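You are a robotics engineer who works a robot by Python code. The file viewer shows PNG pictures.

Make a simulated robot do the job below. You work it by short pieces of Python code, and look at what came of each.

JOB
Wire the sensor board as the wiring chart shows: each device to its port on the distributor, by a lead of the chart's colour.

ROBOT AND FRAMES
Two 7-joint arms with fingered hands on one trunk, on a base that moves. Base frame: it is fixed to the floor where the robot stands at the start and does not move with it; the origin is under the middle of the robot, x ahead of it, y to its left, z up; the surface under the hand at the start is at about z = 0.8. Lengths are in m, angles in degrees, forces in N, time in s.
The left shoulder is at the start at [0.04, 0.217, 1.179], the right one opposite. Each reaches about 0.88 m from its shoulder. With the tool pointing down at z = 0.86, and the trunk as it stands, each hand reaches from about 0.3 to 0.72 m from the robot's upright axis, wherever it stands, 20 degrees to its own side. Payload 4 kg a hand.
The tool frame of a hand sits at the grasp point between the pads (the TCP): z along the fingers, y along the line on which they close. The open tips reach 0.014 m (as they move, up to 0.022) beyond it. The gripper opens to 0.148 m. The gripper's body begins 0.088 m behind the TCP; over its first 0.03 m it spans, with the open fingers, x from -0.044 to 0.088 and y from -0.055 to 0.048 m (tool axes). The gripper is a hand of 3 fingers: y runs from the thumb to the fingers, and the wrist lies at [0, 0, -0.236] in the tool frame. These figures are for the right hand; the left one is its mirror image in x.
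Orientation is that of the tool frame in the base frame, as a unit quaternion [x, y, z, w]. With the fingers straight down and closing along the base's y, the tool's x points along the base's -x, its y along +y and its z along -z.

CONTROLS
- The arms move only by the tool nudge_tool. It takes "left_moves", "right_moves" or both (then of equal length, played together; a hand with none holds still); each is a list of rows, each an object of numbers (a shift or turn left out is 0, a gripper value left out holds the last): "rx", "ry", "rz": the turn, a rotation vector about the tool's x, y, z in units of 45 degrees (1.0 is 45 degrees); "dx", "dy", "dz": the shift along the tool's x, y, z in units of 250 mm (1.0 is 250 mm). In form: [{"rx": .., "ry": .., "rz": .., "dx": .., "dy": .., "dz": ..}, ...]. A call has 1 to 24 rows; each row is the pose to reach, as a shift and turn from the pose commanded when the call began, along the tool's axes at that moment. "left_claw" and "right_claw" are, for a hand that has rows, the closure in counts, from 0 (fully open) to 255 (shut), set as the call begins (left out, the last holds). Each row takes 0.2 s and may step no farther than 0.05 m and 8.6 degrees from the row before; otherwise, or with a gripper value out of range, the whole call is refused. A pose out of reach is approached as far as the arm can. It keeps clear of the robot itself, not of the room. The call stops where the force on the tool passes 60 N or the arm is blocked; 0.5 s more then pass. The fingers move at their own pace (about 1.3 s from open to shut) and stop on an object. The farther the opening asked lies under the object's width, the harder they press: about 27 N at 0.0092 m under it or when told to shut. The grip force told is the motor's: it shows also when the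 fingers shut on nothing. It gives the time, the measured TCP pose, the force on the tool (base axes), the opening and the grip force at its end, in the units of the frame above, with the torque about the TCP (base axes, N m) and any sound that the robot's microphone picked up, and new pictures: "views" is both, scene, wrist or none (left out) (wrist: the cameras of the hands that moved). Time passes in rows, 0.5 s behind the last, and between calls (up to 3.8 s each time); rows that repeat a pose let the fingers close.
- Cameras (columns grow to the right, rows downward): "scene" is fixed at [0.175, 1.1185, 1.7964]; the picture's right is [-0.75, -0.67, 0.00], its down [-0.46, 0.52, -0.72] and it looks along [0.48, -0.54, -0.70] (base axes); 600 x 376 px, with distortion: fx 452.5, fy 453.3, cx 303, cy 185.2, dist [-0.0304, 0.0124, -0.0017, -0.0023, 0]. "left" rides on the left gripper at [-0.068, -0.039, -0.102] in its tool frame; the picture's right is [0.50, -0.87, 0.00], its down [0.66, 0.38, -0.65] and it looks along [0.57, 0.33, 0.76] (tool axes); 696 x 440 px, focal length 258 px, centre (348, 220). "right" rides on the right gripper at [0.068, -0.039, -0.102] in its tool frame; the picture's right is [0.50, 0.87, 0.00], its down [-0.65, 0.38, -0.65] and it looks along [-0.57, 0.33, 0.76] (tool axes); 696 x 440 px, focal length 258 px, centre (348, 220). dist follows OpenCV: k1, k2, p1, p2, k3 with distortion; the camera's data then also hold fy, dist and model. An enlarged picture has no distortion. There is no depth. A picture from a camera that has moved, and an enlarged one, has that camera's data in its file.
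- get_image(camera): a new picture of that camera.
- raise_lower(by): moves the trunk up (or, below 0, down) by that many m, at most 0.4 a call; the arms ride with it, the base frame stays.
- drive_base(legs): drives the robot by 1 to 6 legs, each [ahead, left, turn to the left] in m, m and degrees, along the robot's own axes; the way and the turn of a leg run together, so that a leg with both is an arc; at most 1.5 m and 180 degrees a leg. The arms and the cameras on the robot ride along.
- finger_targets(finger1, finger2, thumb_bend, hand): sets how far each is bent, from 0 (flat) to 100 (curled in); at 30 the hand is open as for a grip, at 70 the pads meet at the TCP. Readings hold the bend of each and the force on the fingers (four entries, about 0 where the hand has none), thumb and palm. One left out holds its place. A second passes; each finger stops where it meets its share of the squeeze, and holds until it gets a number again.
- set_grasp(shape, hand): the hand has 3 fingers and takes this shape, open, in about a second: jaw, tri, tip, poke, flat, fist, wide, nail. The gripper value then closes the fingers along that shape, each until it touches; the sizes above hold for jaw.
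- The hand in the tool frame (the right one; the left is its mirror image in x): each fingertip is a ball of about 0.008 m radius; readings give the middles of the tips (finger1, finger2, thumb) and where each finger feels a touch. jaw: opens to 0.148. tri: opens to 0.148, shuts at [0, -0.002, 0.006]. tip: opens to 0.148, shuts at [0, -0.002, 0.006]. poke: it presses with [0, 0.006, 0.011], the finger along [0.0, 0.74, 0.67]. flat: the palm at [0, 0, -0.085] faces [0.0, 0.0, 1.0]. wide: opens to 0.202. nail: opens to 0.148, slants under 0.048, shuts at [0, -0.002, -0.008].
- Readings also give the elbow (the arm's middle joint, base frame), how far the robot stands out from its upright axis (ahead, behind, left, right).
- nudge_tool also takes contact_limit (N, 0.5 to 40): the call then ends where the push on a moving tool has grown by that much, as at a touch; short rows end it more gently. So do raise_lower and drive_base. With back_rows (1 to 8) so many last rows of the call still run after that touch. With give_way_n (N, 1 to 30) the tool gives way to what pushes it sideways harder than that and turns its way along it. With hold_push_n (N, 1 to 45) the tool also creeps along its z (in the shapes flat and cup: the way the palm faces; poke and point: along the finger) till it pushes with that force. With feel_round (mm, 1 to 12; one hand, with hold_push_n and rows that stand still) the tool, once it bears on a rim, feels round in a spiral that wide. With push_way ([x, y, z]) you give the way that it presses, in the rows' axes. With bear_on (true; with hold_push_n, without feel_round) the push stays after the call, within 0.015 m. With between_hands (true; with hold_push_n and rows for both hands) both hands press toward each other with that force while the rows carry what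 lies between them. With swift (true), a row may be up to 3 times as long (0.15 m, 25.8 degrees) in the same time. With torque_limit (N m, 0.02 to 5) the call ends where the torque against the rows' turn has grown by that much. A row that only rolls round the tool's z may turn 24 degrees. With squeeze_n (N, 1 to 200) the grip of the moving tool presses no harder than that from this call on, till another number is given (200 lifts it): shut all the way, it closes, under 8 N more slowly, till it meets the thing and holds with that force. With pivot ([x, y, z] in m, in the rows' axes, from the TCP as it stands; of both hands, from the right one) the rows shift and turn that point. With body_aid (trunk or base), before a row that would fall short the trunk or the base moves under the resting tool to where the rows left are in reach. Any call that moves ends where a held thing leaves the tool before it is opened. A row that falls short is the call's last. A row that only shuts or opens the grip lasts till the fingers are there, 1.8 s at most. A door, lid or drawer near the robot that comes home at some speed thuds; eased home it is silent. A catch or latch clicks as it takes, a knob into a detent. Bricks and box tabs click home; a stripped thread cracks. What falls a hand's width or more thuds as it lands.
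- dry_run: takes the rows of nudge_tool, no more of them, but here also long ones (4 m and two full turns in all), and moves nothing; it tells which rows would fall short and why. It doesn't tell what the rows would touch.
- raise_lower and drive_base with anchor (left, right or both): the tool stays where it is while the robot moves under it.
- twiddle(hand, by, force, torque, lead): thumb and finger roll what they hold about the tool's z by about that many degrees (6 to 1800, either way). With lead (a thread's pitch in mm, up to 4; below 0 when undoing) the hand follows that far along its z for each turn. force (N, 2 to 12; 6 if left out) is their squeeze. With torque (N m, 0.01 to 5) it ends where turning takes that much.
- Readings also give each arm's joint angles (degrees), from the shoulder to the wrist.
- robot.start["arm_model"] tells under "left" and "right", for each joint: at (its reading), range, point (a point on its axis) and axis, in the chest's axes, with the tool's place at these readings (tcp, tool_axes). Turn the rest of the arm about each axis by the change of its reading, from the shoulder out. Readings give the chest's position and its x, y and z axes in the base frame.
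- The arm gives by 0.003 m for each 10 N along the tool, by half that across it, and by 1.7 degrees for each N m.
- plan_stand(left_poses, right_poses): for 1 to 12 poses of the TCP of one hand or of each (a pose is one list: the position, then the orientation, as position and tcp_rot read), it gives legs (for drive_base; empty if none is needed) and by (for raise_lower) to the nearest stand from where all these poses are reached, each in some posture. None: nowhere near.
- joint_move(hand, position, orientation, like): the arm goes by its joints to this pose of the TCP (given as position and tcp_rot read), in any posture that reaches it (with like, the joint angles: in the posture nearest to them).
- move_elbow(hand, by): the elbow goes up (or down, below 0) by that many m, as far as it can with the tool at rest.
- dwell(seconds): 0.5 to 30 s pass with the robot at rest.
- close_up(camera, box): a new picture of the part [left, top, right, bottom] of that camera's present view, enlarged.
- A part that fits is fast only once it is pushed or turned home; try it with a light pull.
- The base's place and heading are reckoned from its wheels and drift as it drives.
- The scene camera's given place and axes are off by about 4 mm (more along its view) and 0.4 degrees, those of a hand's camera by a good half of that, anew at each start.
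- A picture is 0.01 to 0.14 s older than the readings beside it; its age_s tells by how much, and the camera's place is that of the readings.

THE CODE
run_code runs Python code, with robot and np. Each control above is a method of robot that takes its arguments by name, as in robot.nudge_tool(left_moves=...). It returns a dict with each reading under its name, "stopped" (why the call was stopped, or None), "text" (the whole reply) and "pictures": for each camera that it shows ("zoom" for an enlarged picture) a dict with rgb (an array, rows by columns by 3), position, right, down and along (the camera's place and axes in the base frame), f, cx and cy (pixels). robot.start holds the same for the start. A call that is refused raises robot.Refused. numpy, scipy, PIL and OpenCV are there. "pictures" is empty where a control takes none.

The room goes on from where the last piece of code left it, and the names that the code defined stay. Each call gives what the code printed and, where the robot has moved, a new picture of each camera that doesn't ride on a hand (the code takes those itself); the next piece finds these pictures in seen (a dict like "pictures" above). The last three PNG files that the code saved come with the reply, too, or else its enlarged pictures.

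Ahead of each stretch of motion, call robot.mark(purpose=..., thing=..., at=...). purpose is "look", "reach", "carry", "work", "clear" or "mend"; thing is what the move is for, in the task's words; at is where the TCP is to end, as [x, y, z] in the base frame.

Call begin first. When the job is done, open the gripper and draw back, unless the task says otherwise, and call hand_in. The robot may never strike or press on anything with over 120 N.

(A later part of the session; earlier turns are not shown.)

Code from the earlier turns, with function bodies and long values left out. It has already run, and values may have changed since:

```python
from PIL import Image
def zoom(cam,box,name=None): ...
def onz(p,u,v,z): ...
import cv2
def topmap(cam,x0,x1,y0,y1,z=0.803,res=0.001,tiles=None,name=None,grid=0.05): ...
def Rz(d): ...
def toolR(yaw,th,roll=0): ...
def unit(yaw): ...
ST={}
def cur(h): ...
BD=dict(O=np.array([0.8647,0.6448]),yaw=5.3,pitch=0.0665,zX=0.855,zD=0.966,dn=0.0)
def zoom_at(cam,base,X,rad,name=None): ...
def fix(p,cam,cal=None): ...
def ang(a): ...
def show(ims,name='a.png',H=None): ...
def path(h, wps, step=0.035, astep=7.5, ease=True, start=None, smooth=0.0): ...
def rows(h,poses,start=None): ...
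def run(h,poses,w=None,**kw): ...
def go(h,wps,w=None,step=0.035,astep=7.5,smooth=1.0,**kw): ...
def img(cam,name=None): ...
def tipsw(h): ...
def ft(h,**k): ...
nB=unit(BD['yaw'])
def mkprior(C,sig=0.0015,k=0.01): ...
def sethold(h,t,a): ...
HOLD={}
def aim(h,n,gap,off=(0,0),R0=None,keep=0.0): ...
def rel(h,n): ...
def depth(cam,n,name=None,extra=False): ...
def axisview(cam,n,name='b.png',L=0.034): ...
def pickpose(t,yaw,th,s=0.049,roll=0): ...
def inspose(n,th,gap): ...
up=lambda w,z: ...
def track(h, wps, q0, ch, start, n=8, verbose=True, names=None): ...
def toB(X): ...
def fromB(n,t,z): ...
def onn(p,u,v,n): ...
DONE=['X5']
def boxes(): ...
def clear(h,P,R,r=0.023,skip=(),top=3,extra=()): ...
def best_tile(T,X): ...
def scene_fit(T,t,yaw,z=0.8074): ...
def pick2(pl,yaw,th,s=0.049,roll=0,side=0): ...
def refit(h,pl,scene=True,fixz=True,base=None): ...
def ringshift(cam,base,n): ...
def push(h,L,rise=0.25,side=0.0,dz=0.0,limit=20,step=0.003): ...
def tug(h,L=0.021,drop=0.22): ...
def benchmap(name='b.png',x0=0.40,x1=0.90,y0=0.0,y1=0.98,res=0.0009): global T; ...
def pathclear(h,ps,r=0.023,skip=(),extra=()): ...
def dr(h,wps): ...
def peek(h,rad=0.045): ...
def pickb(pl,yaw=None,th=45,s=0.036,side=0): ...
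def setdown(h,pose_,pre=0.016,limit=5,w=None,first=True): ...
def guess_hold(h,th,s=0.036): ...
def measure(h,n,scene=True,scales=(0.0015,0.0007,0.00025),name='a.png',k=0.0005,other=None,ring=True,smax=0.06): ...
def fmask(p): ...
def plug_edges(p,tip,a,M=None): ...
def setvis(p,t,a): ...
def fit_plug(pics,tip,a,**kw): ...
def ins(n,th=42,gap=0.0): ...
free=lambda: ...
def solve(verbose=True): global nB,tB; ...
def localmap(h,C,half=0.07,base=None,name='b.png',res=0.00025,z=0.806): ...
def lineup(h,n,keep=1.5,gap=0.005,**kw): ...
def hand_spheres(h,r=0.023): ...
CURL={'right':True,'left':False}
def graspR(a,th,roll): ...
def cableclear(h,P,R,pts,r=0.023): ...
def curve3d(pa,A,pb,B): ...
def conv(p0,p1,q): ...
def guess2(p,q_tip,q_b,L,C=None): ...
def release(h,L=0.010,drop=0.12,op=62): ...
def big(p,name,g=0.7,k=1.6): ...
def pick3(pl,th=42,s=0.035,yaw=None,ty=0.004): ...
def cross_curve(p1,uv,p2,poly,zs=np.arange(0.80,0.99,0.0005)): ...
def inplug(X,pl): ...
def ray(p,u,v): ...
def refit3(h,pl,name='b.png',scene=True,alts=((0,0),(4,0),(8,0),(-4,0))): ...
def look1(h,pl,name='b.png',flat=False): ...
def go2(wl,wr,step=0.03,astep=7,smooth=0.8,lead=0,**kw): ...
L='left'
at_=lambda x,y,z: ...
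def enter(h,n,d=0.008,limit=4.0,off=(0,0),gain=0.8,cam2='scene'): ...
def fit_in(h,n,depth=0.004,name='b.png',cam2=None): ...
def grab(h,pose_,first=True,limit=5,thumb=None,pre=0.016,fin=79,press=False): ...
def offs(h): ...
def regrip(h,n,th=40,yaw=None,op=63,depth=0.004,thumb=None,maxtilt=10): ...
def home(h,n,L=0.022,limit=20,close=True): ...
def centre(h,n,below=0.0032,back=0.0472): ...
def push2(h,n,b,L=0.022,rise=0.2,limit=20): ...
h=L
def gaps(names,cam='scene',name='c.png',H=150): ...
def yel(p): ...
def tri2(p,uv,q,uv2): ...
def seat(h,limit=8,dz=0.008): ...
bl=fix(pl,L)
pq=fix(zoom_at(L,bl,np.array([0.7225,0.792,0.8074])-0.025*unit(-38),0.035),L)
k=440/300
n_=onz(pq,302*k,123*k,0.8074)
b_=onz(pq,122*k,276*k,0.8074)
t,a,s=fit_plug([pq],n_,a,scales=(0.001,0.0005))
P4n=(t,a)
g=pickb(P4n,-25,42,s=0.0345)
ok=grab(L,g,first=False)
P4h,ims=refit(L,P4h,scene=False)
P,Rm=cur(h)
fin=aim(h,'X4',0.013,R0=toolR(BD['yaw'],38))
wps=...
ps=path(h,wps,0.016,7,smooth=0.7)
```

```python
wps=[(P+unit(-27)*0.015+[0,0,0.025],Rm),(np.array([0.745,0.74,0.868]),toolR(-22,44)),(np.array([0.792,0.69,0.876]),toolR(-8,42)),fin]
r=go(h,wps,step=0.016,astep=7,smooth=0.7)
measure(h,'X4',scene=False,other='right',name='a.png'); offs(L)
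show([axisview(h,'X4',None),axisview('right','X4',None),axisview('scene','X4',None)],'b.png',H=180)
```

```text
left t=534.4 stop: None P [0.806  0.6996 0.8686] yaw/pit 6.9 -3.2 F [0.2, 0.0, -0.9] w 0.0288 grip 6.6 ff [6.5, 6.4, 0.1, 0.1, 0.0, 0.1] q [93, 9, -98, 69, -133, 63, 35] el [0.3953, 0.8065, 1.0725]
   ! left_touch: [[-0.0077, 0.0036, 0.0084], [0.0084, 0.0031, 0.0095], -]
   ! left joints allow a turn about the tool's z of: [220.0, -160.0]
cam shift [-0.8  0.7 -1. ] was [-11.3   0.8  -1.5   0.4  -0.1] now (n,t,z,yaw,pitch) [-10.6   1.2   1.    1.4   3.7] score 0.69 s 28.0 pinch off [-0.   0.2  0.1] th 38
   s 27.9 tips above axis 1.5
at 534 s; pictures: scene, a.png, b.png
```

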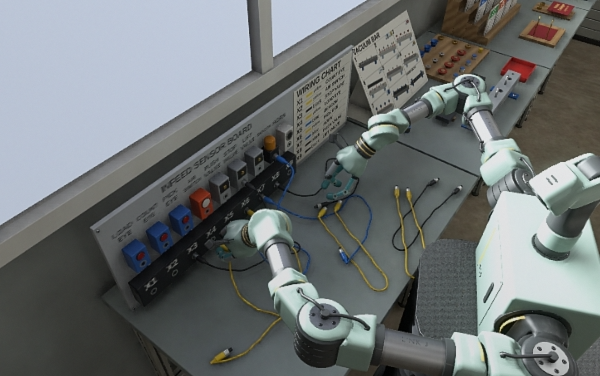

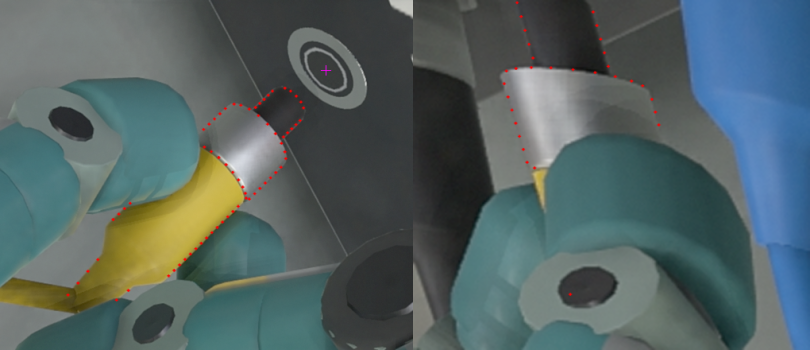

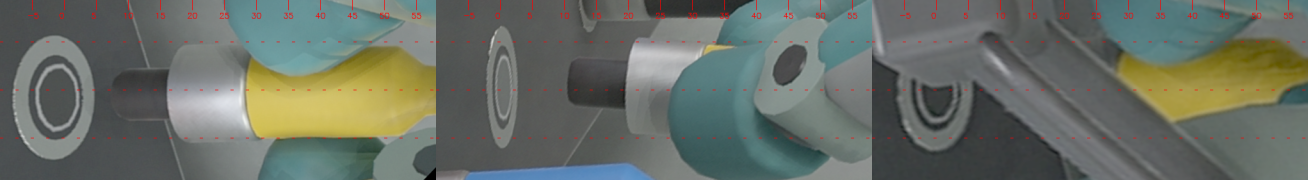

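```python
h='left'; CAM2='right'
w=aim(h,'X4',0.0035,keep=1)
robot.mark(purpose='carry',thing='yellow plug to port X4',at=[float(x) for x in w[0]])
go(h,[w],step=0.008,astep=5)
measure(h,'X4',scene=False,other='right')
show([axisview(h,'X4',None),axisview('right','X4',None)],'b.png',H=230)
```

```text
left t=535.2 stop: None P [0.8138 0.6988 0.8693] yaw/pit 5.8 -5.7 F [-0.9, 0.2, 0.2] w 0.0289 grip 6.5 ff [6.4, 6.4, 0.0, 0.0, 0.0, 0.0] q [94, 6, -97, 63, -127, 64, 27] el [0.4036, 0.7938, 1.0738]
   ! left_touch: [[-0.0071, 0.0036, 0.0092], [0.0082, 0.0026, 0.0093], -]
   ! left joints allow a turn about the tool's z of: [200.0, -170.0]
cam shift [-0.5  0.6 -0.7] was [-3.3 -0.8  0.3  0.3  1.1] now (n,t,z,yaw,pitch) [-3.6 -0.   0.1  0.3  0.8] score 0.74 s 27.7 pinch off [ 0.  -0.6  0.1] th 38
at 535 s; pictures: scene, a.png, b.png
```

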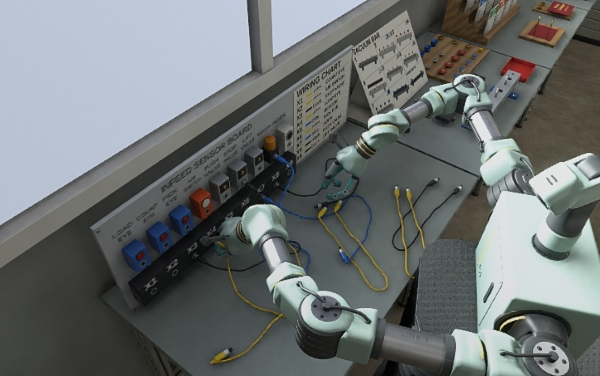

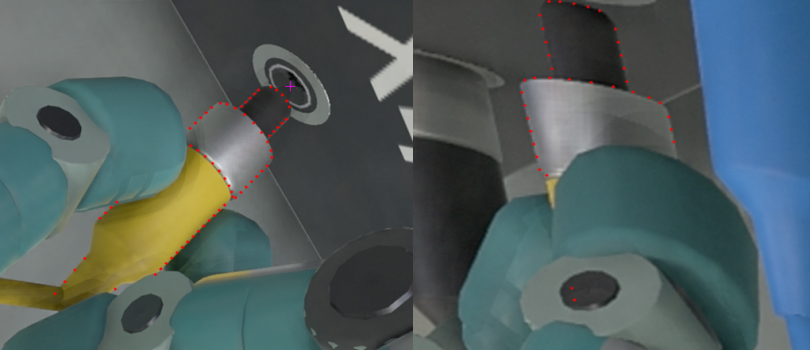

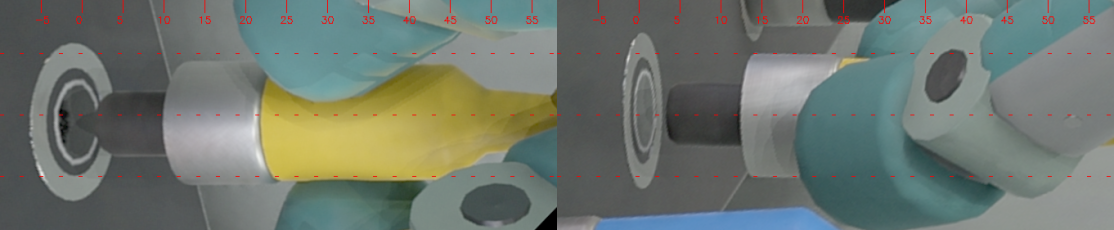

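```python
robot.mark(purpose='work',thing='yellow plug into port X4',at=[float(x) for x in cur(h)[0]+nB*0.012])
r=enter(h,'X4',limit=3.5,cam2='right')
```

```text
left t=536.7 stop: stopped in row 4 (left hand): the force on the tool changed by as much as was asked; the commanded pose now lies on the row's line, as far along as the tool got P [0.8221 0.6995 0.8678] yaw/pit 5.6 -5.8 F [0.5, 0.1, 0.2] w 0.0286 grip 6.2 ff [6.1, 5.9, 0.0, 0.1, 0.1, 0.0] q [93, 5, -97, 60, -126, 63, 25] el [0.4086, 0.7879, 1.0693]
   ! left_touch: [[-0.0082, 0.0032, 0.0089], [0.0069, 0.0037, 0.009], -]
   ! left joints allow a turn about the tool's z of: [200.0, -170.0]
   ! stopped in row 4 (left hand): the force on the tool changed by as much as was asked; the commanded pose now lies on the row's line, as far along as the tool got
   rel [ 4.7 -0.1 -1.4  0.1  0.7] F [0.5 0.1 0.2]
at 537 s; pictures: scene, a.png
```

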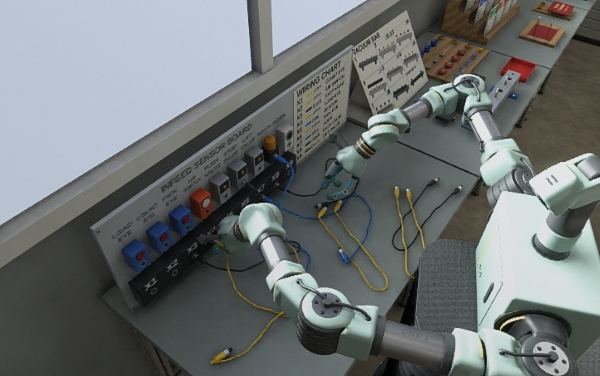

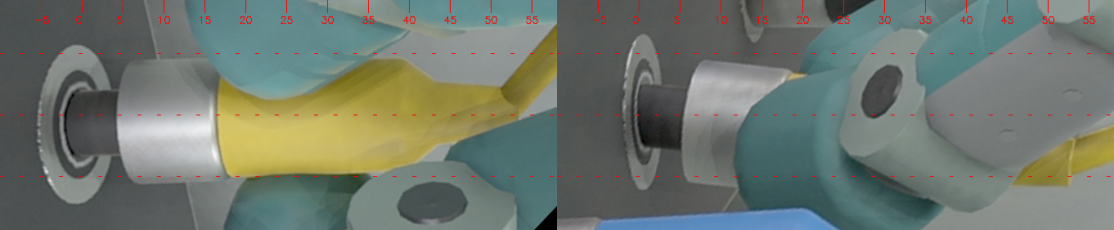

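```python
r=push(h,0.006,rise=0.1,limit=6)
show([axisview(h,'X4',None),axisview('right','X4',None)],'b.png',H=230)
t,a=fit_in(h,'X4',name=None)
```

```text
left t=538.0 stop: stopped in row 2 (left hand): the force on the tool changed by as much as was asked; the commanded pose now lies on the row's line, as far along as the tool got P [0.8257 0.6994 0.8686] yaw/pit 5.8 -6.3 F [-2.3, 0.5, 0.7] w 0.0286 grip 6.5 ff [6.6, 6.0, 0.1, 0.0, 0.0, 0.0] q [93, 4, -97, 58, -125, 63, 23] el [0.411, 0.7799, 1.0713]
   ! left_touch: [[-0.0078, 0.0052, 0.0095], [0.0074, 0.005, 0.009], -]
   ! left joints allow a turn about the tool's z of: [200.0, -170.0]
   ! stopped in row 2 (left hand): the force on the tool changed by as much as was asked; the commanded pose now lies on the row's line, as far along as the tool got
   F(n,t,z) [-2.2  0.7  0.7] [[-0.0126, 0.004, 0.0083], [0.0116, 0.0036, 0.0084]]
X4 nose [ 3.8 -0.8  0.8] yaw,pitch [0.6 7.1] boot [-45.8  -1.3  -5.4] score 0.70
at 538 s; pictures: scene, b.png
```

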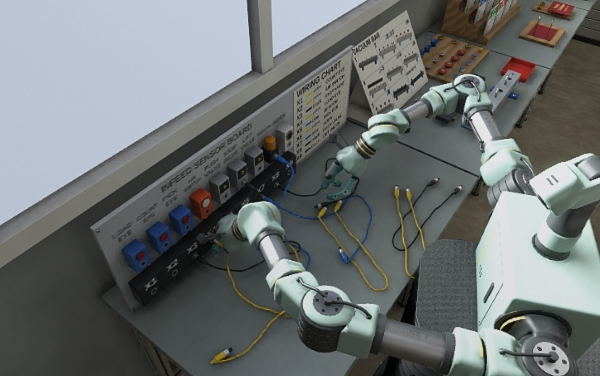

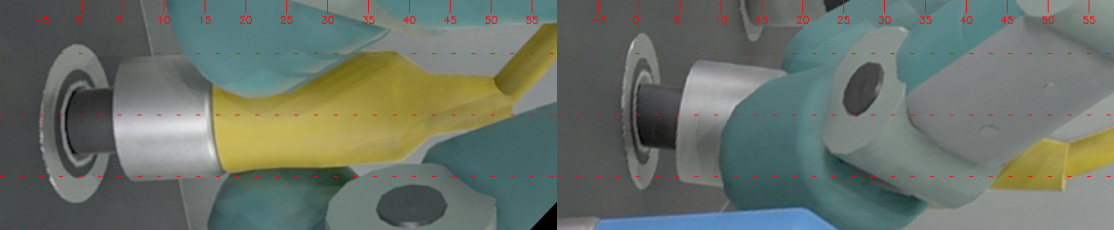

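```python
robot.mark(purpose='work',thing='yellow plug into port X4 (grip behind the body)',at=[float(x) for x in cur(h)[0]-nB*0.018])
o=regrip(h,'X4',th=40,yaw=3)
if o is not None: print(centre(h,'X4'))
```

```text
left t=539.4 P [0.8245 0.6991 0.8691] F [-0.7, 0.7, 0.0] ff [0.0, 0.0, 0.1, 0.1, 0.1, 0.0] grip 0.1 tips [[-0.0174, 0.01, 0.0055], [0.0182, 0.0104, 0.0056], [-0.0004, 0.0242, -0.0284]] [63.0, 63.0, 96.0] z [0.8584 0.8584 0.8761] []
X4 nose [ 3.9 -0.1  0.5] yaw,pitch [0.5 7.1] boot [-45.7  -0.5  -5.6] score 0.89
left t=541.4 stop: None P [0.8012 0.6998 0.8604] yaw/pit 3.0 -4.9 F [0.3, -0.6, 0.1] w 0.0265 grip 0.0 ff [0.0, 0.0, 0.0, 0.0, 0.0, 0.0] q [93, 10, -98, 69, -130, 62, 29] el [0.3939, 0.8116, 1.0703]
   ! left joints allow a turn about the tool's z of: [210.0, -170.0]
   tips(n,t,z) [[-50.3, 19.1, -10.4], [-51.7, -16.5, -10.9]]
X4 nose [ 3.8 -0.9  0.7] yaw,pitch [0.1 7. ] boot [-45.8  -1.   -5.4] score 1.02
X4 nose [ 3.8 -0.9  0.6] yaw,pitch [0.1 6.9] boot [-45.8  -1.   -5.4] score 1.03
   tips mid [-51.    1.3 -10.6] wanted shift [-0.7 -2.3  2. ]
(array([-0.0007, -0.0023,  0.002 ]), np.float64(0.0038321106212691673), np.float64(6.93360382806248))
at 541 s; pictures: scene, a.png, b.png
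```

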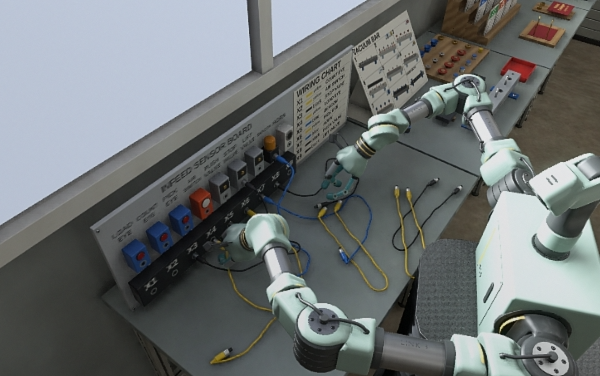

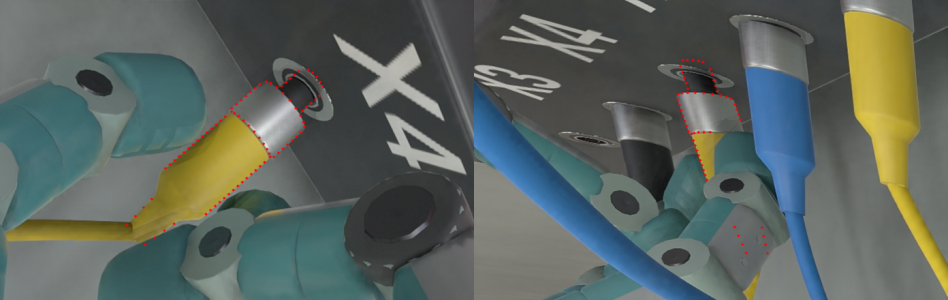

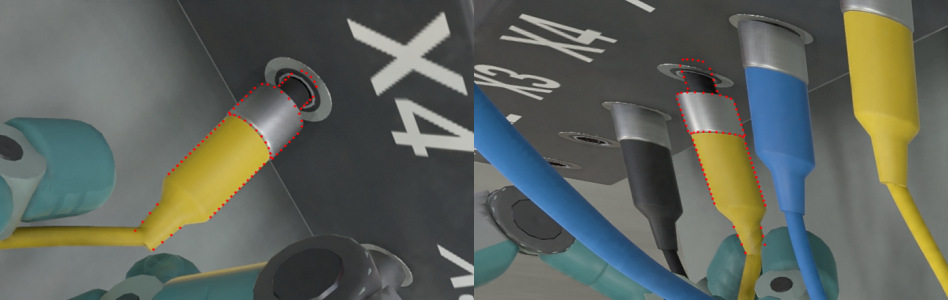

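```python
P,Rm=cur(h); e=np.array([-0.0005,-0.002,0.0018])
robot.mark(purpose='work',thing='press yellow plug home in port X4',at=[float(x) for x in P+nB*0.018])
run(h,[(P+Rz(BD['yaw'])@e,Rm)])
r=home(h,'X4')
```

```text
left t=542.1 stop: None P [0.8002 0.6996 0.8618] yaw/pit 3.0 -4.9 F [-0.8, 0.0, 0.0] w 0.0265 grip 0.2 ff [0.0, 0.1, 0.0, 0.1, 0.0, 0.1] q [93, 10, -98, 69, -130, 62, 29] el [0.3909, 0.8093, 1.0699]
   ! left joints allow a turn about the tool's z of: [210.0, -170.0]
left t=543.4 P [0.7997 0.6975 0.8607] F [-2.5, 0.8, -0.4] ff [10.5, 9.9, 0.1, 0.0, 0.0, 0.0] grip 10.0 tips [[-0.0083, 0.0002, 0.0005], [0.0074, 0.0013, -0.0001], [0.0009, 0.0244, -0.0311]] [72.0, 72.0, 97.0] z [0.8602 0.8599 0.8688] ['left_touch: [[-0.0024, 0.0, 0.0008], [0.0021, 0.0001, 0.001], -]']
   tips [[-48.0, 7.6, 0.0], [-49.8, -8.0, -0.3]]
X4 nose [ 4.1 -0.3  0.4] yaw,pitch [-0.6 -1.4] boot [-45.9   0.2   1.7] score 0.95
left t=545.6 stop: None P [0.8164 0.6999 0.8655] yaw/pit 3.0 -5.3 F [-18.9, -0.3, -0.1] w 0.0232 grip 16.5 ff [17.4, 15.5, 0.1, 0.0, 0.0, 0.0] q [92, 6, -97, 62, -126, 62, 23] el [0.4046, 0.7902, 1.0681]
   ! left_touch: [[-0.0042, 0.006, 0.0019], [0.0043, 0.0058, 0.0016], -]
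   ! left joints allow a turn about the tool's z of: [200.0, -170.0]
   ! heard: snap
   F(n,t,z) [-18.9   1.3  -0.1] [[-0.0087, 0.0069, 0.0026], [0.0093, 0.007, 0.0005]]
at 546 s; pictures: scene, b.png, a.png
```

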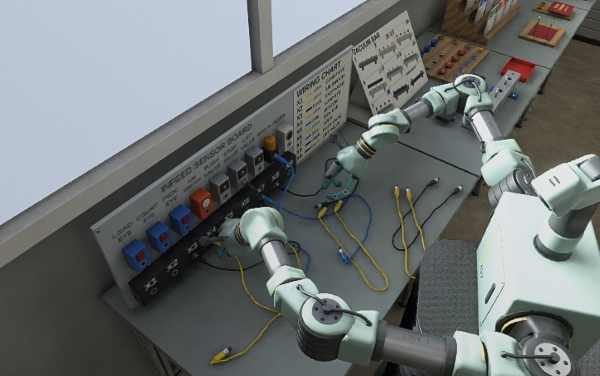

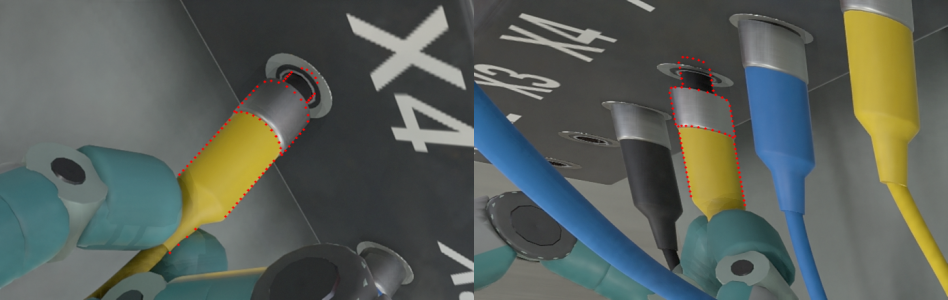

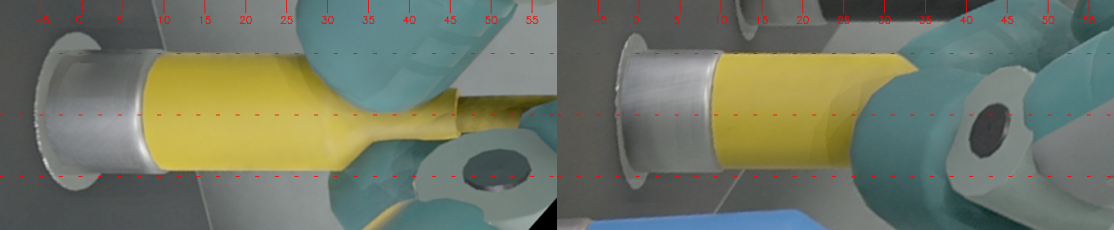

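```python
robot.mark(purpose='clear',thing='yellow plug in port X4',at=[float(x) for x in cur(h)[0]-nB*0.012])
release(h,L=0.010); DONE.append('X4')
benchmap('b.png',0.40,0.90,0.30,0.98,0.0007)
show([zoom('scene',[180,200,340,376])['rgb']],'a.png',H=700)
```

```text
left t=546.7 stop: None P [0.8118 0.6995 0.8649] yaw/pit 3.1 -5.0 F [-1.2, 1.3, -1.6] w 0.0251 grip 10.7 ff [11.9, 10.3, 0.0, 0.0, 0.0, 0.1] q [93, 8, -97, 65, -128, 62, 26] el [0.401, 0.8002, 1.0707]
   ! left_touch: [[-0.0046, 0.0031, 0.0027], [0.0031, 0.0031, 0.001], -]
   ! left joints allow a turn about the tool's z of: [200.0, -170.0]
   F(n,t,z) [-1.1  1.4 -1.6]
left t=548.0 P [0.8116 0.6975 0.8635] F [-0.9, -0.2, 0.1] ff [0.0, 0.1, 0.0, 0.0, 0.0, 0.0] grip 0.1 tips [[-0.0196, 0.0124, 0.0052], [0.0194, 0.0119, 0.0058], [-0.0006, 0.025, -0.0283]] [62.0, 62.0, 96.0] z [0.8516 0.8513 0.8689] []
at 548 s; pictures: scene, b.png, a.png
```

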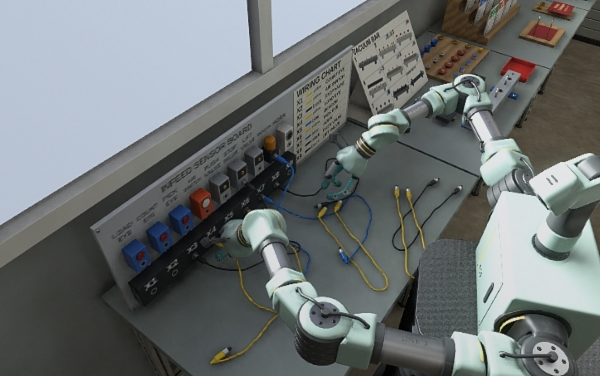

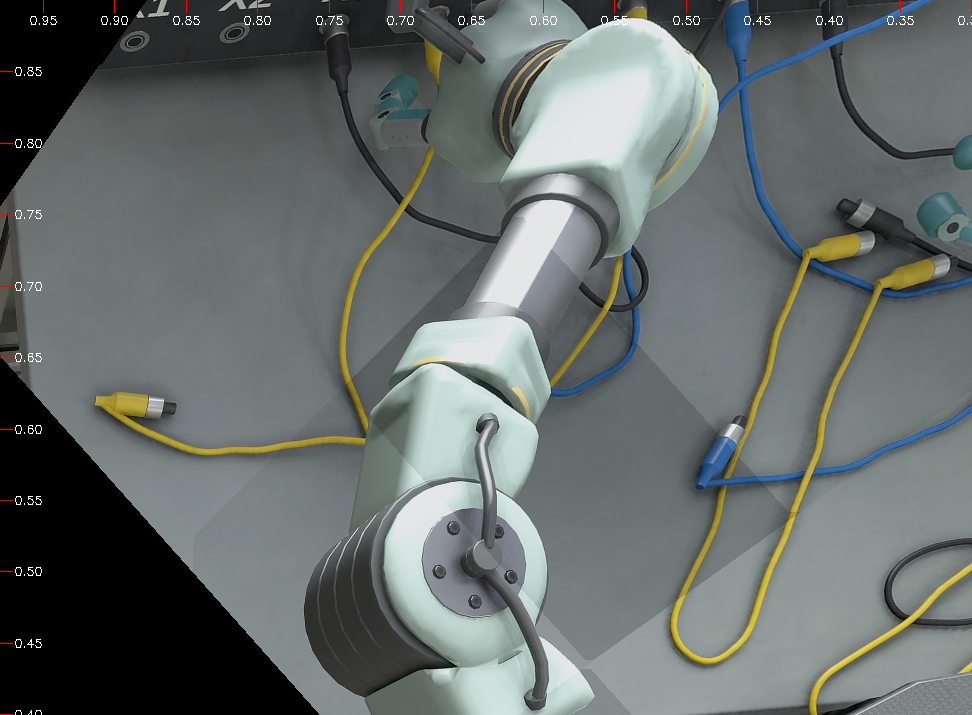

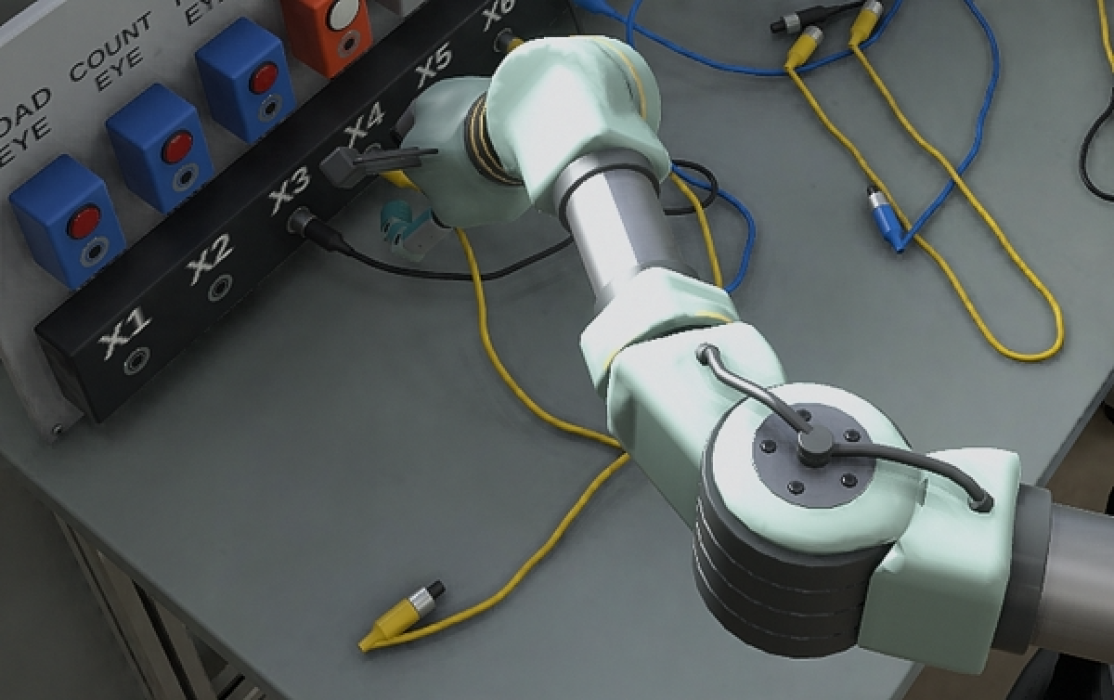

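```python
il=img('left'); ir=img('right')
g=lambda i: np.clip((np.asarray(i)/255.)**0.7*255,0,255).astype(np.uint8)
Image.fromarray(cv2.resize(g(il['rgb']),None,fx=1.6,fy=1.6,interpolation=cv2.INTER_CUBIC)).save('a.png')
Image.fromarray(cv2.resize(g(ir['rgb']),None,fx=1.6,fy=1.6,interpolation=cv2.INTER_CUBIC)).save('b.png')
print(CURL)
```

```text
{'right': True, 'left': True}
at 548 s; pictures: a.png, b.png
```

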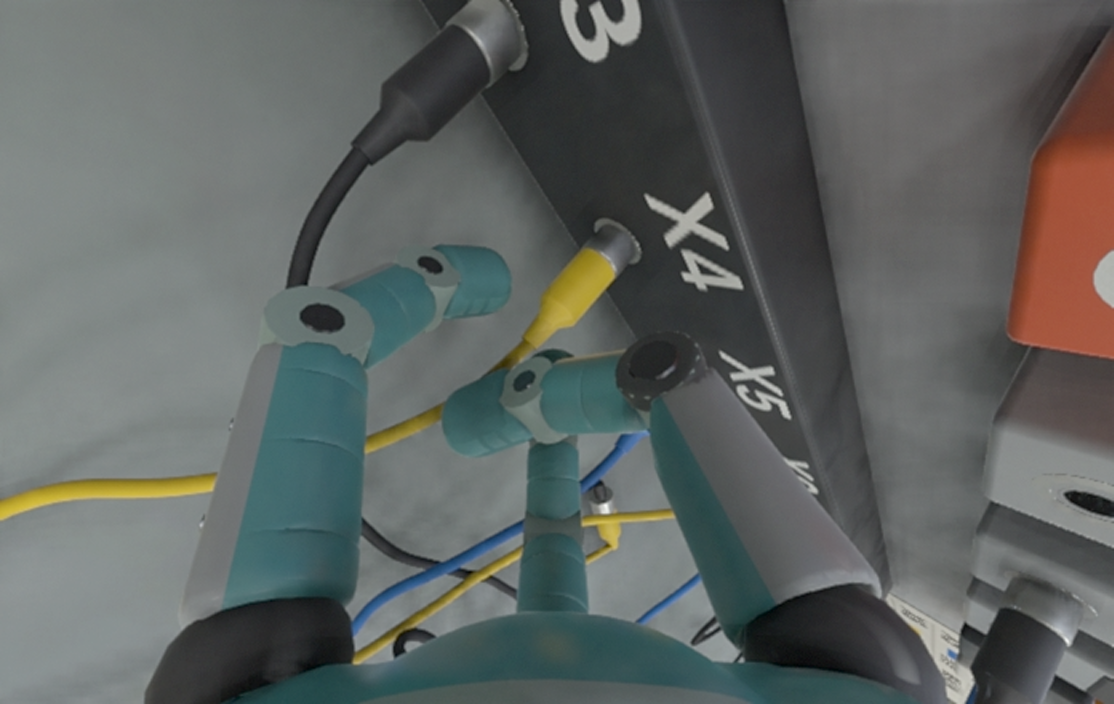

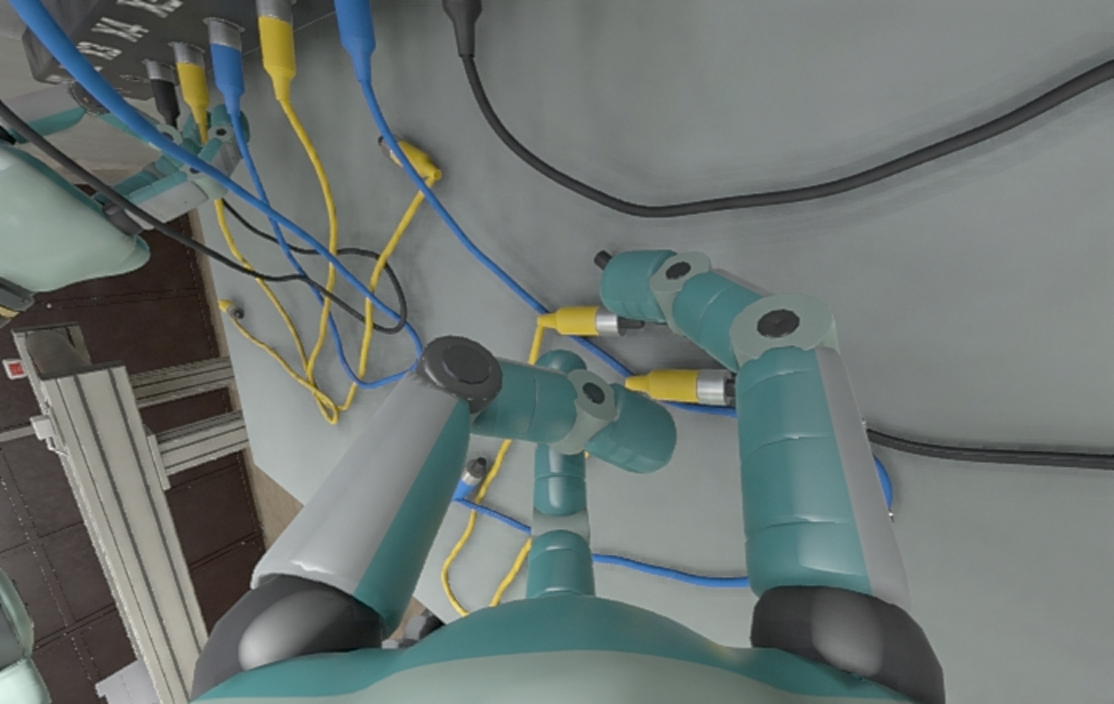

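```python
z1=zoom('right',[120,70,300,200]); z2=zoom('right',[130,170,290,280])
Image.fromarray(cv2.resize(g(z1['rgb']),None,fx=1.6,fy=1.6,interpolation=cv2.INTER_CUBIC)).save('a.png')
Image.fromarray(cv2.resize(g(z2['rgb']),None,fx=1.6,fy=1.6,interpolation=cv2.INTER_CUBIC)).save('b.png')
pr=[fix(ir,'right'),fix(z1,'right'),fix(z2,'right')]
topmap('right',0.50,0.88,0.46,0.92,tiles=pr[:1],name='c.png',res=0.0006)
```

```text
at 548 s; pictures: a.png, b.png, c.png
```

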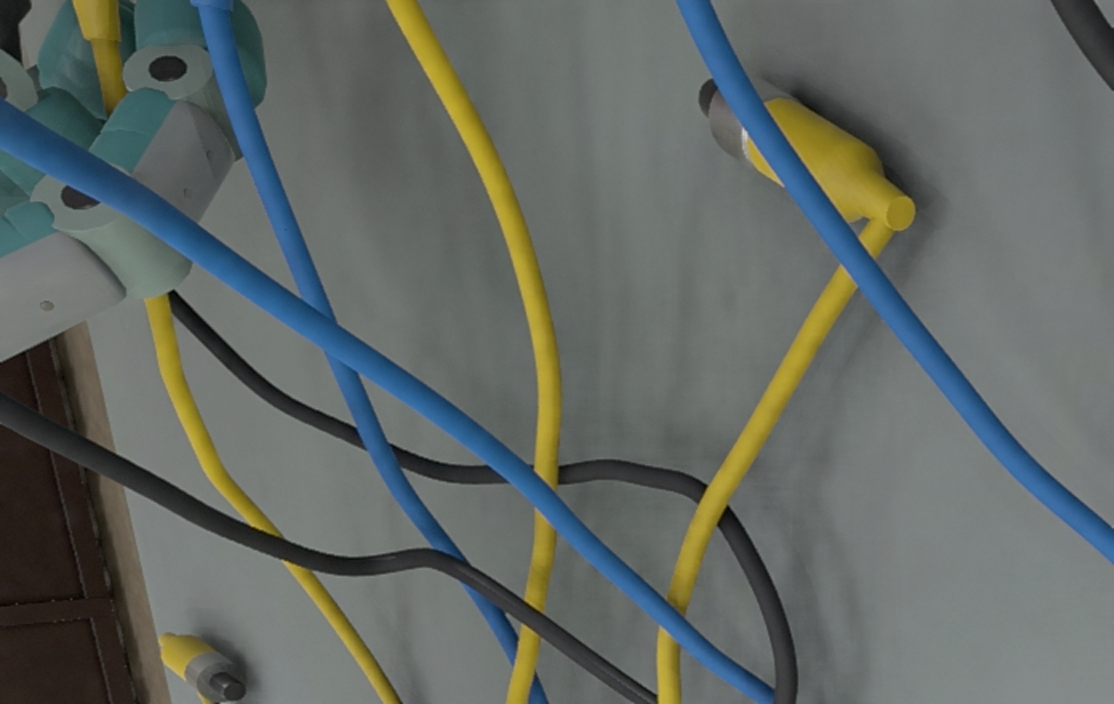

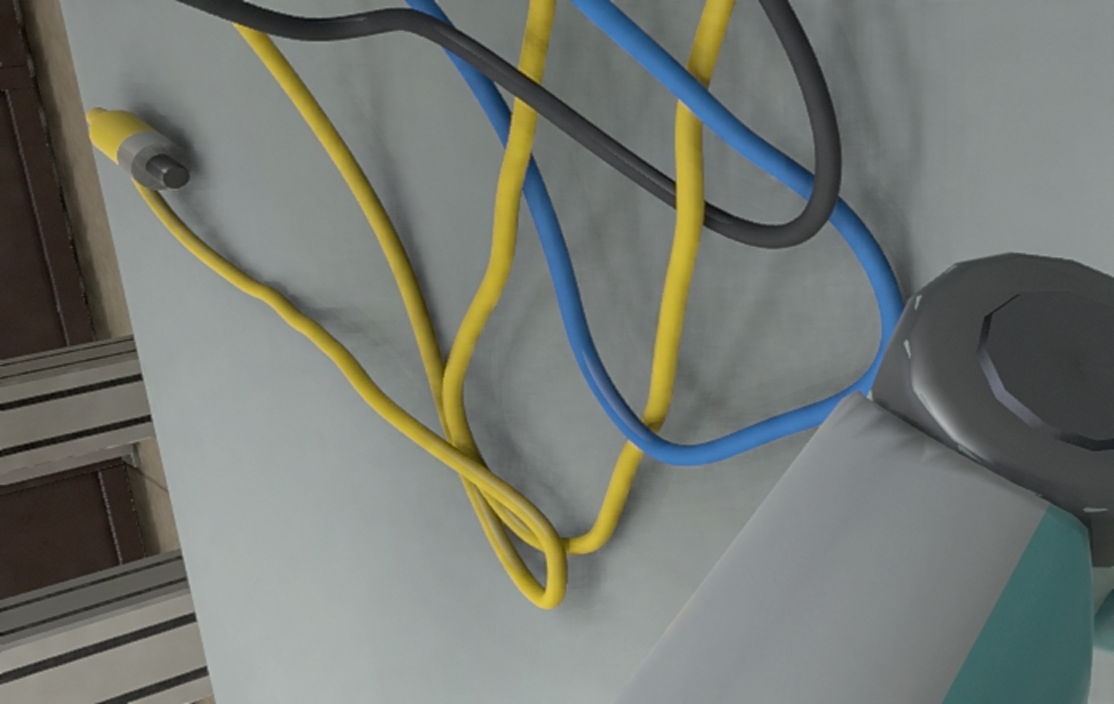

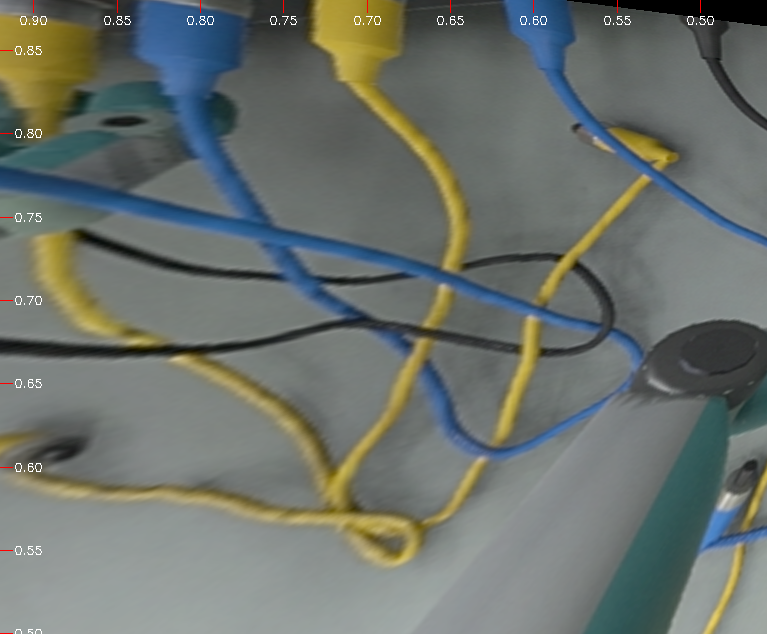

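```python
def tippose(x,y,z,yaw,th,off=(0,0.004,0.006)):
    R=toolR(yaw,th); return np.array([x,y,z])-R@np.array(off),R
P,Rm=cur(h)
W1=[(P+[0,0,0.028]-nB*0.012,Rm),(P+[-0.09,0,0.04],toolR(-8,36)),tippose(0.598,0.662,0.84,-25,28)]
W2=[tippose(0.598,0.662,0.808,-25,28),tippose(0.50,0.68,0.808,-30,28),tippose(0.45,0.76,0.808,-42,28),tippose(0.44,0.88,0.808,-55,28)]
dr(h,W1+W2)
print(pathclear(h,path(h,W1)))
print(robot.dry_run(left_moves=rows(h,W1+W2))['text'])
```

```text
every row is in reach
[('f10-plugX4', 3), ('f20-plugX4', 6), ('f21-bench', 44), ('f11-bench', 44)]
every row is in reach
left fingertips at the last pose, as now bent (base frame): [[0.453, 0.9, 0.806], [0.42, 0.877, 0.805], [0.421, 0.911, 0.829]]
at 548 s; pictures: scene
```

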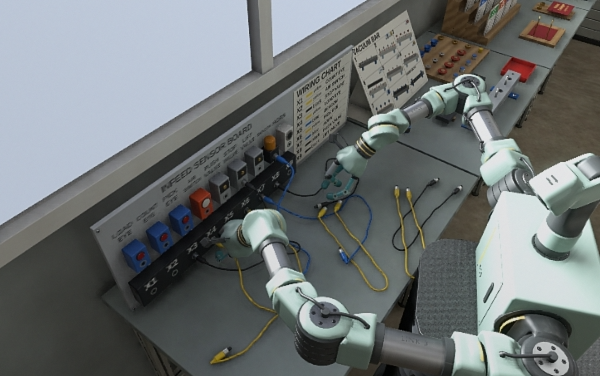

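```python
robot.mark(purpose='reach',thing='loop of the yellow lead from X6',at=[float(x) for x in W1[-1][0]])
go(h,W1,step=0.03,smooth=0.6)
ft(h,finger1=70,finger2=70)
il=img('left'); ir=img('right'); z2=zoom('right',[130,170,290,280])
Image.fromarray(cv2.resize(g(il['rgb']),None,fx=1.6,fy=1.6,interpolation=cv2.INTER_CUBIC)).save('a.png')
Image.fromarray(cv2.resize(g(z2['rgb']),None,fx=1.4,fy=1.4,interpolation=cv2.INTER_CUBIC)).save('b.png')
topmap('left',0.50,0.80,0.50,0.85,tiles=[fix(il,'left')],name='c.png',res=0.0005)
```

```text
left t=550.6 stop: None P [0.5993 0.6658 0.8481] yaw/pit -25.3 -16.7 F [0.0, 1.0, -0.7] w 0.0262 grip 0.1 ff [0.0, 0.0, 0.0, 0.0, 0.0, 0.0] q [97, 31, -99, 111, -119, 68, 13] el [0.2972, 0.9105, 1.0882]
   ! left joints allow a turn about the tool's z of: [190.0, -200.0]
left t=551.9 P [0.5993 0.666  0.8482] F [-1.3, 0.5, -0.2] ff [0.0, 0.0, 0.0, 0.0, 0.1, 0.0] grip 0.1 tips [[-0.0085, 0.0043, 0.0066], [0.0077, 0.0037, 0.0059], [-0.0001, 0.024, -0.0309]] [70.0, 70.0, 97.0] z [0.8403 0.8413 0.8641] []
at 552 s; pictures: scene, a.png, b.png, c.png
```

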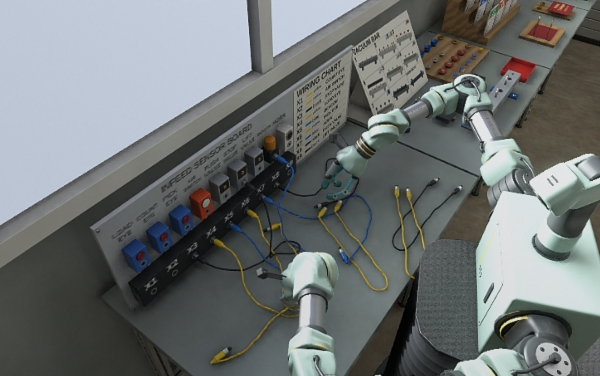

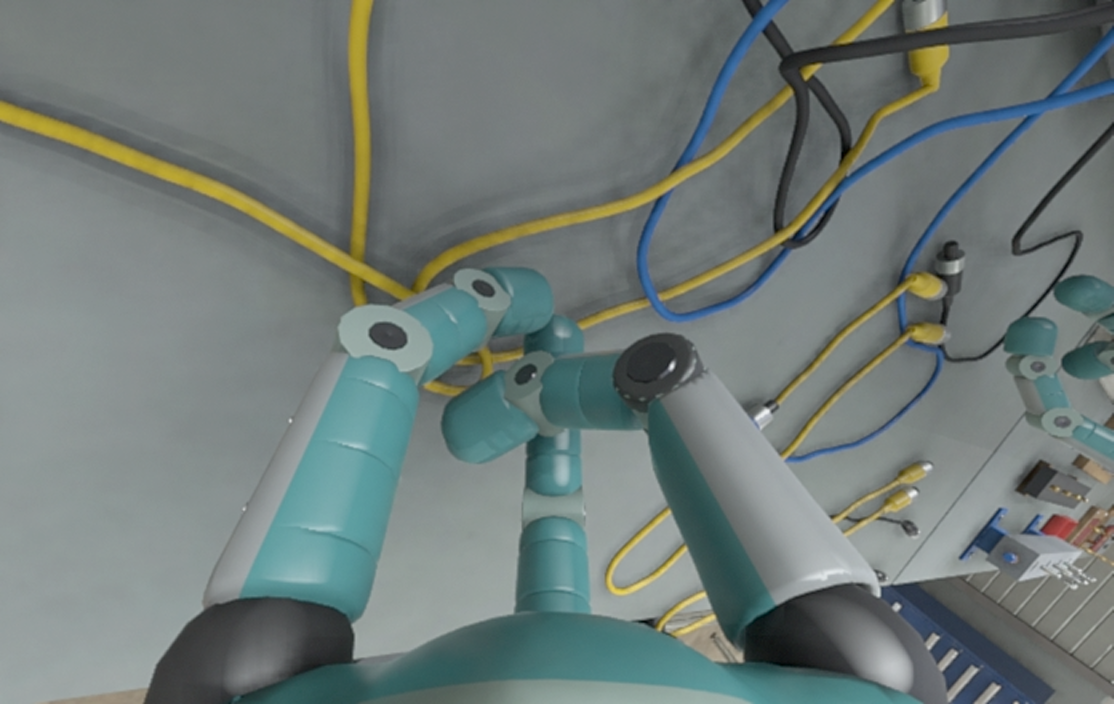

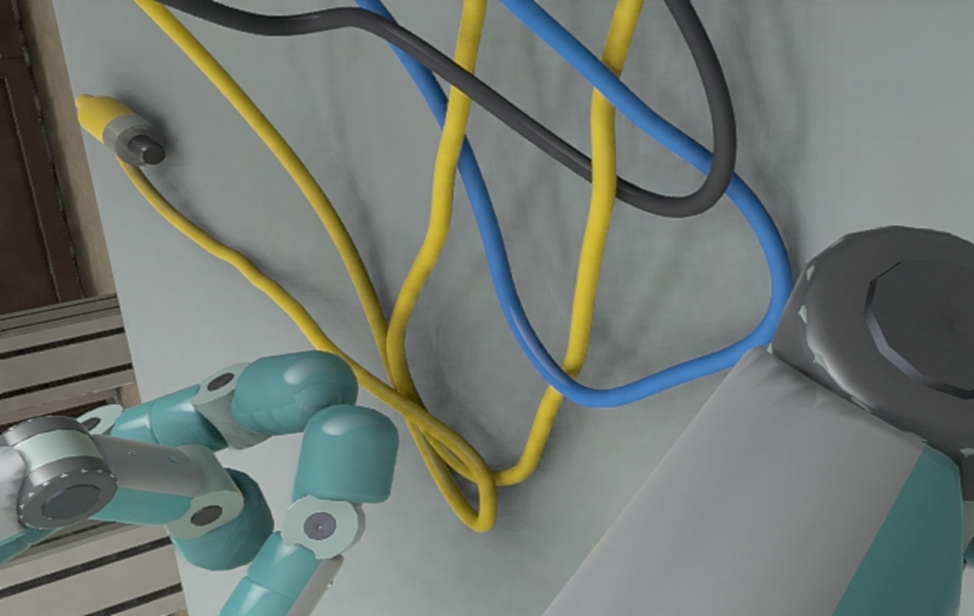

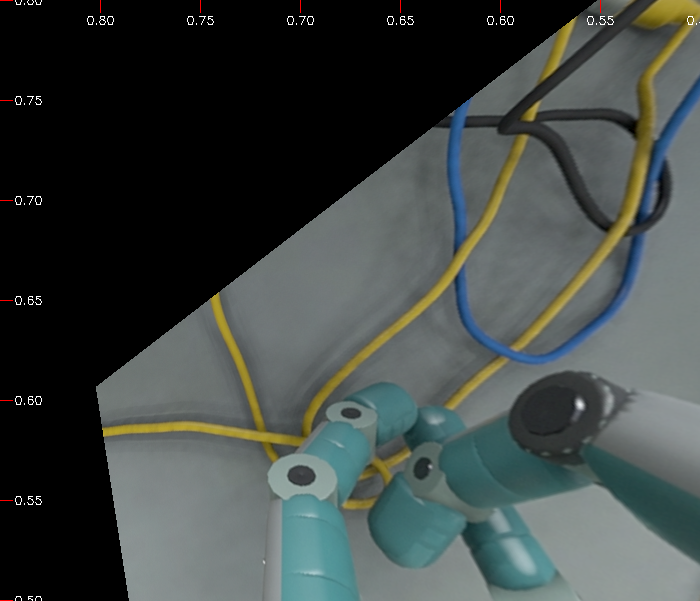

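```python
w=tippose(0.600,0.656,0.806,-25,28)
robot.mark(purpose='reach',thing='loop of the yellow lead from X6',at=[float(x) for x in w[0]])
go(h,[up(w,0.012)],step=0.012)
r=go(h,[w],step=0.004,contact_limit=3)
print(tipsw(h))
show([g(img('left')['rgb'])[60:330,200:560],g(zoom('right',[130,170,290,280])['rgb'])],'a.png',H=380)
```

```text
left t=553.3 stop: None P [0.5994 0.654  0.8241] yaw/pit -25.2 -17.4 F [-0.8, -0.3, 0.3] w 0.0274 grip 0.1 ff [0.0, 0.0, 0.0, 0.0, 0.1, 0.1] q [96, 29, -101, 111, -122, 67, 16] el [0.311, 0.902, 1.0779]
   ! left joints allow a turn about the tool's z of: [210.0, -190.0]
left t=555.1 stop: stopped in row 4 (left hand): the force on the tool changed by as much as was asked; the commanded pose now lies on the row's line, as far along as the tool got P [0.6003 0.6552 0.8165] yaw/pit -24.6 -16.9 F [0.0, -0.1, 2.7] w 0.0283 grip 0.8 ff [0.0, 2.8, 0.1, 0.0, 0.0, 0.1] q [94, 29, -101, 111, -124, 66, 17] el [0.3081, 0.9033, 1.0741]
   ! left_touch: [-, [0.0031, 0.0057, 0.0107], -]
   ! left joints allow a turn about the tool's z of: [220.0, -190.0]
   ! stopped in row 4 (left hand): the force on the tool changed by as much as was asked; the commanded pose now lies on the row's line, as far along as the tool got
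[[0.6024 0.6616 0.8096]
 [0.5957 0.6496 0.8078]
 [0.5672 0.6708 0.8318]]
at 555 s; pictures: scene, a.png
```

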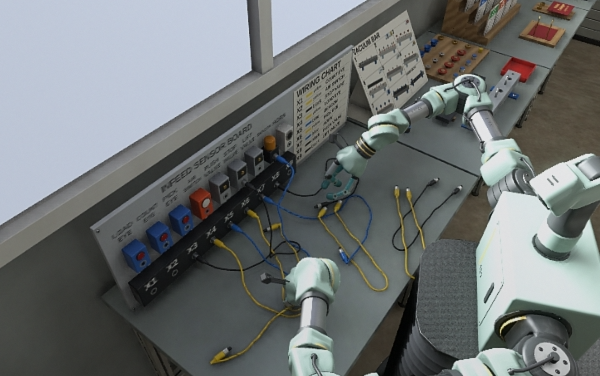

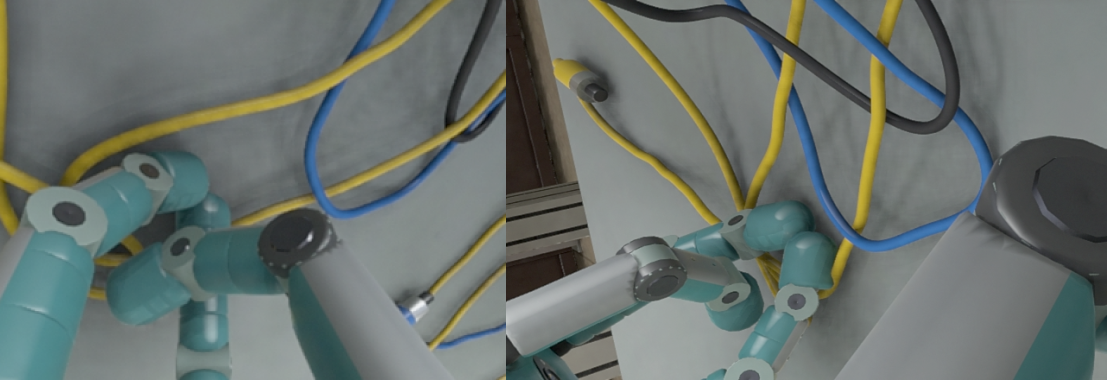

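```python
zt=tipsw(h)[:2,2].mean()+0.0006
Wd=[tippose(0.56,0.636,zt,-25,28),tippose(0.50,0.632,zt,-27,28),tippose(0.462,0.68,zt,-33,28)]
robot.mark(purpose='work',thing='draw the yellow lead from X6 out from under the blue lead',at=[float(x) for x in Wd[-1][0]])
r=go(h,Wd,step=0.02,contact_limit=8)
print(tipsw(h))
Image.fromarray(cv2.resize(g(img('left')['rgb']),None,fx=1.4,fy=1.4,interpolation=cv2.INTER_CUBIC)).save('a.png')
Image.fromarray(cv2.resize(g(zoom('right',[110,90,350,330])['rgb']),None,fx=1.4,fy=1.4,interpolation=cv2.INTER_CUBIC)).save('b.png')
```

```text
left t=560.7 stop: stopped in row 8 (left hand): the force on the tool changed by as much as was asked; the commanded pose now lies on the row's line, as far along as the tool got P [0.4929 0.6439 0.8178] yaw/pit -28.6 -16.7 F [-1.0, 1.8, 4.4] w 0.027 grip 0.1 ff [0.0, 0.0, 0.0, 0.0, 0.0, 0.0] q [95, 39, -103, 134, -134, 70, 26] el [0.2566, 0.9355, 1.0748]
   ! left joints allow a turn about the tool's z of: [250.0, -190.0]
   ! stopped in row 8 (left hand): the force on the tool changed by as much as was asked; the commanded pose now lies on the row's line, as far along as the tool got
[[0.4985 0.6503 0.8111]
 [0.4904 0.6379 0.8109]
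 [0.4618 0.6608 0.8323]]
at 562 s; pictures: scene, a.png, b.png
```

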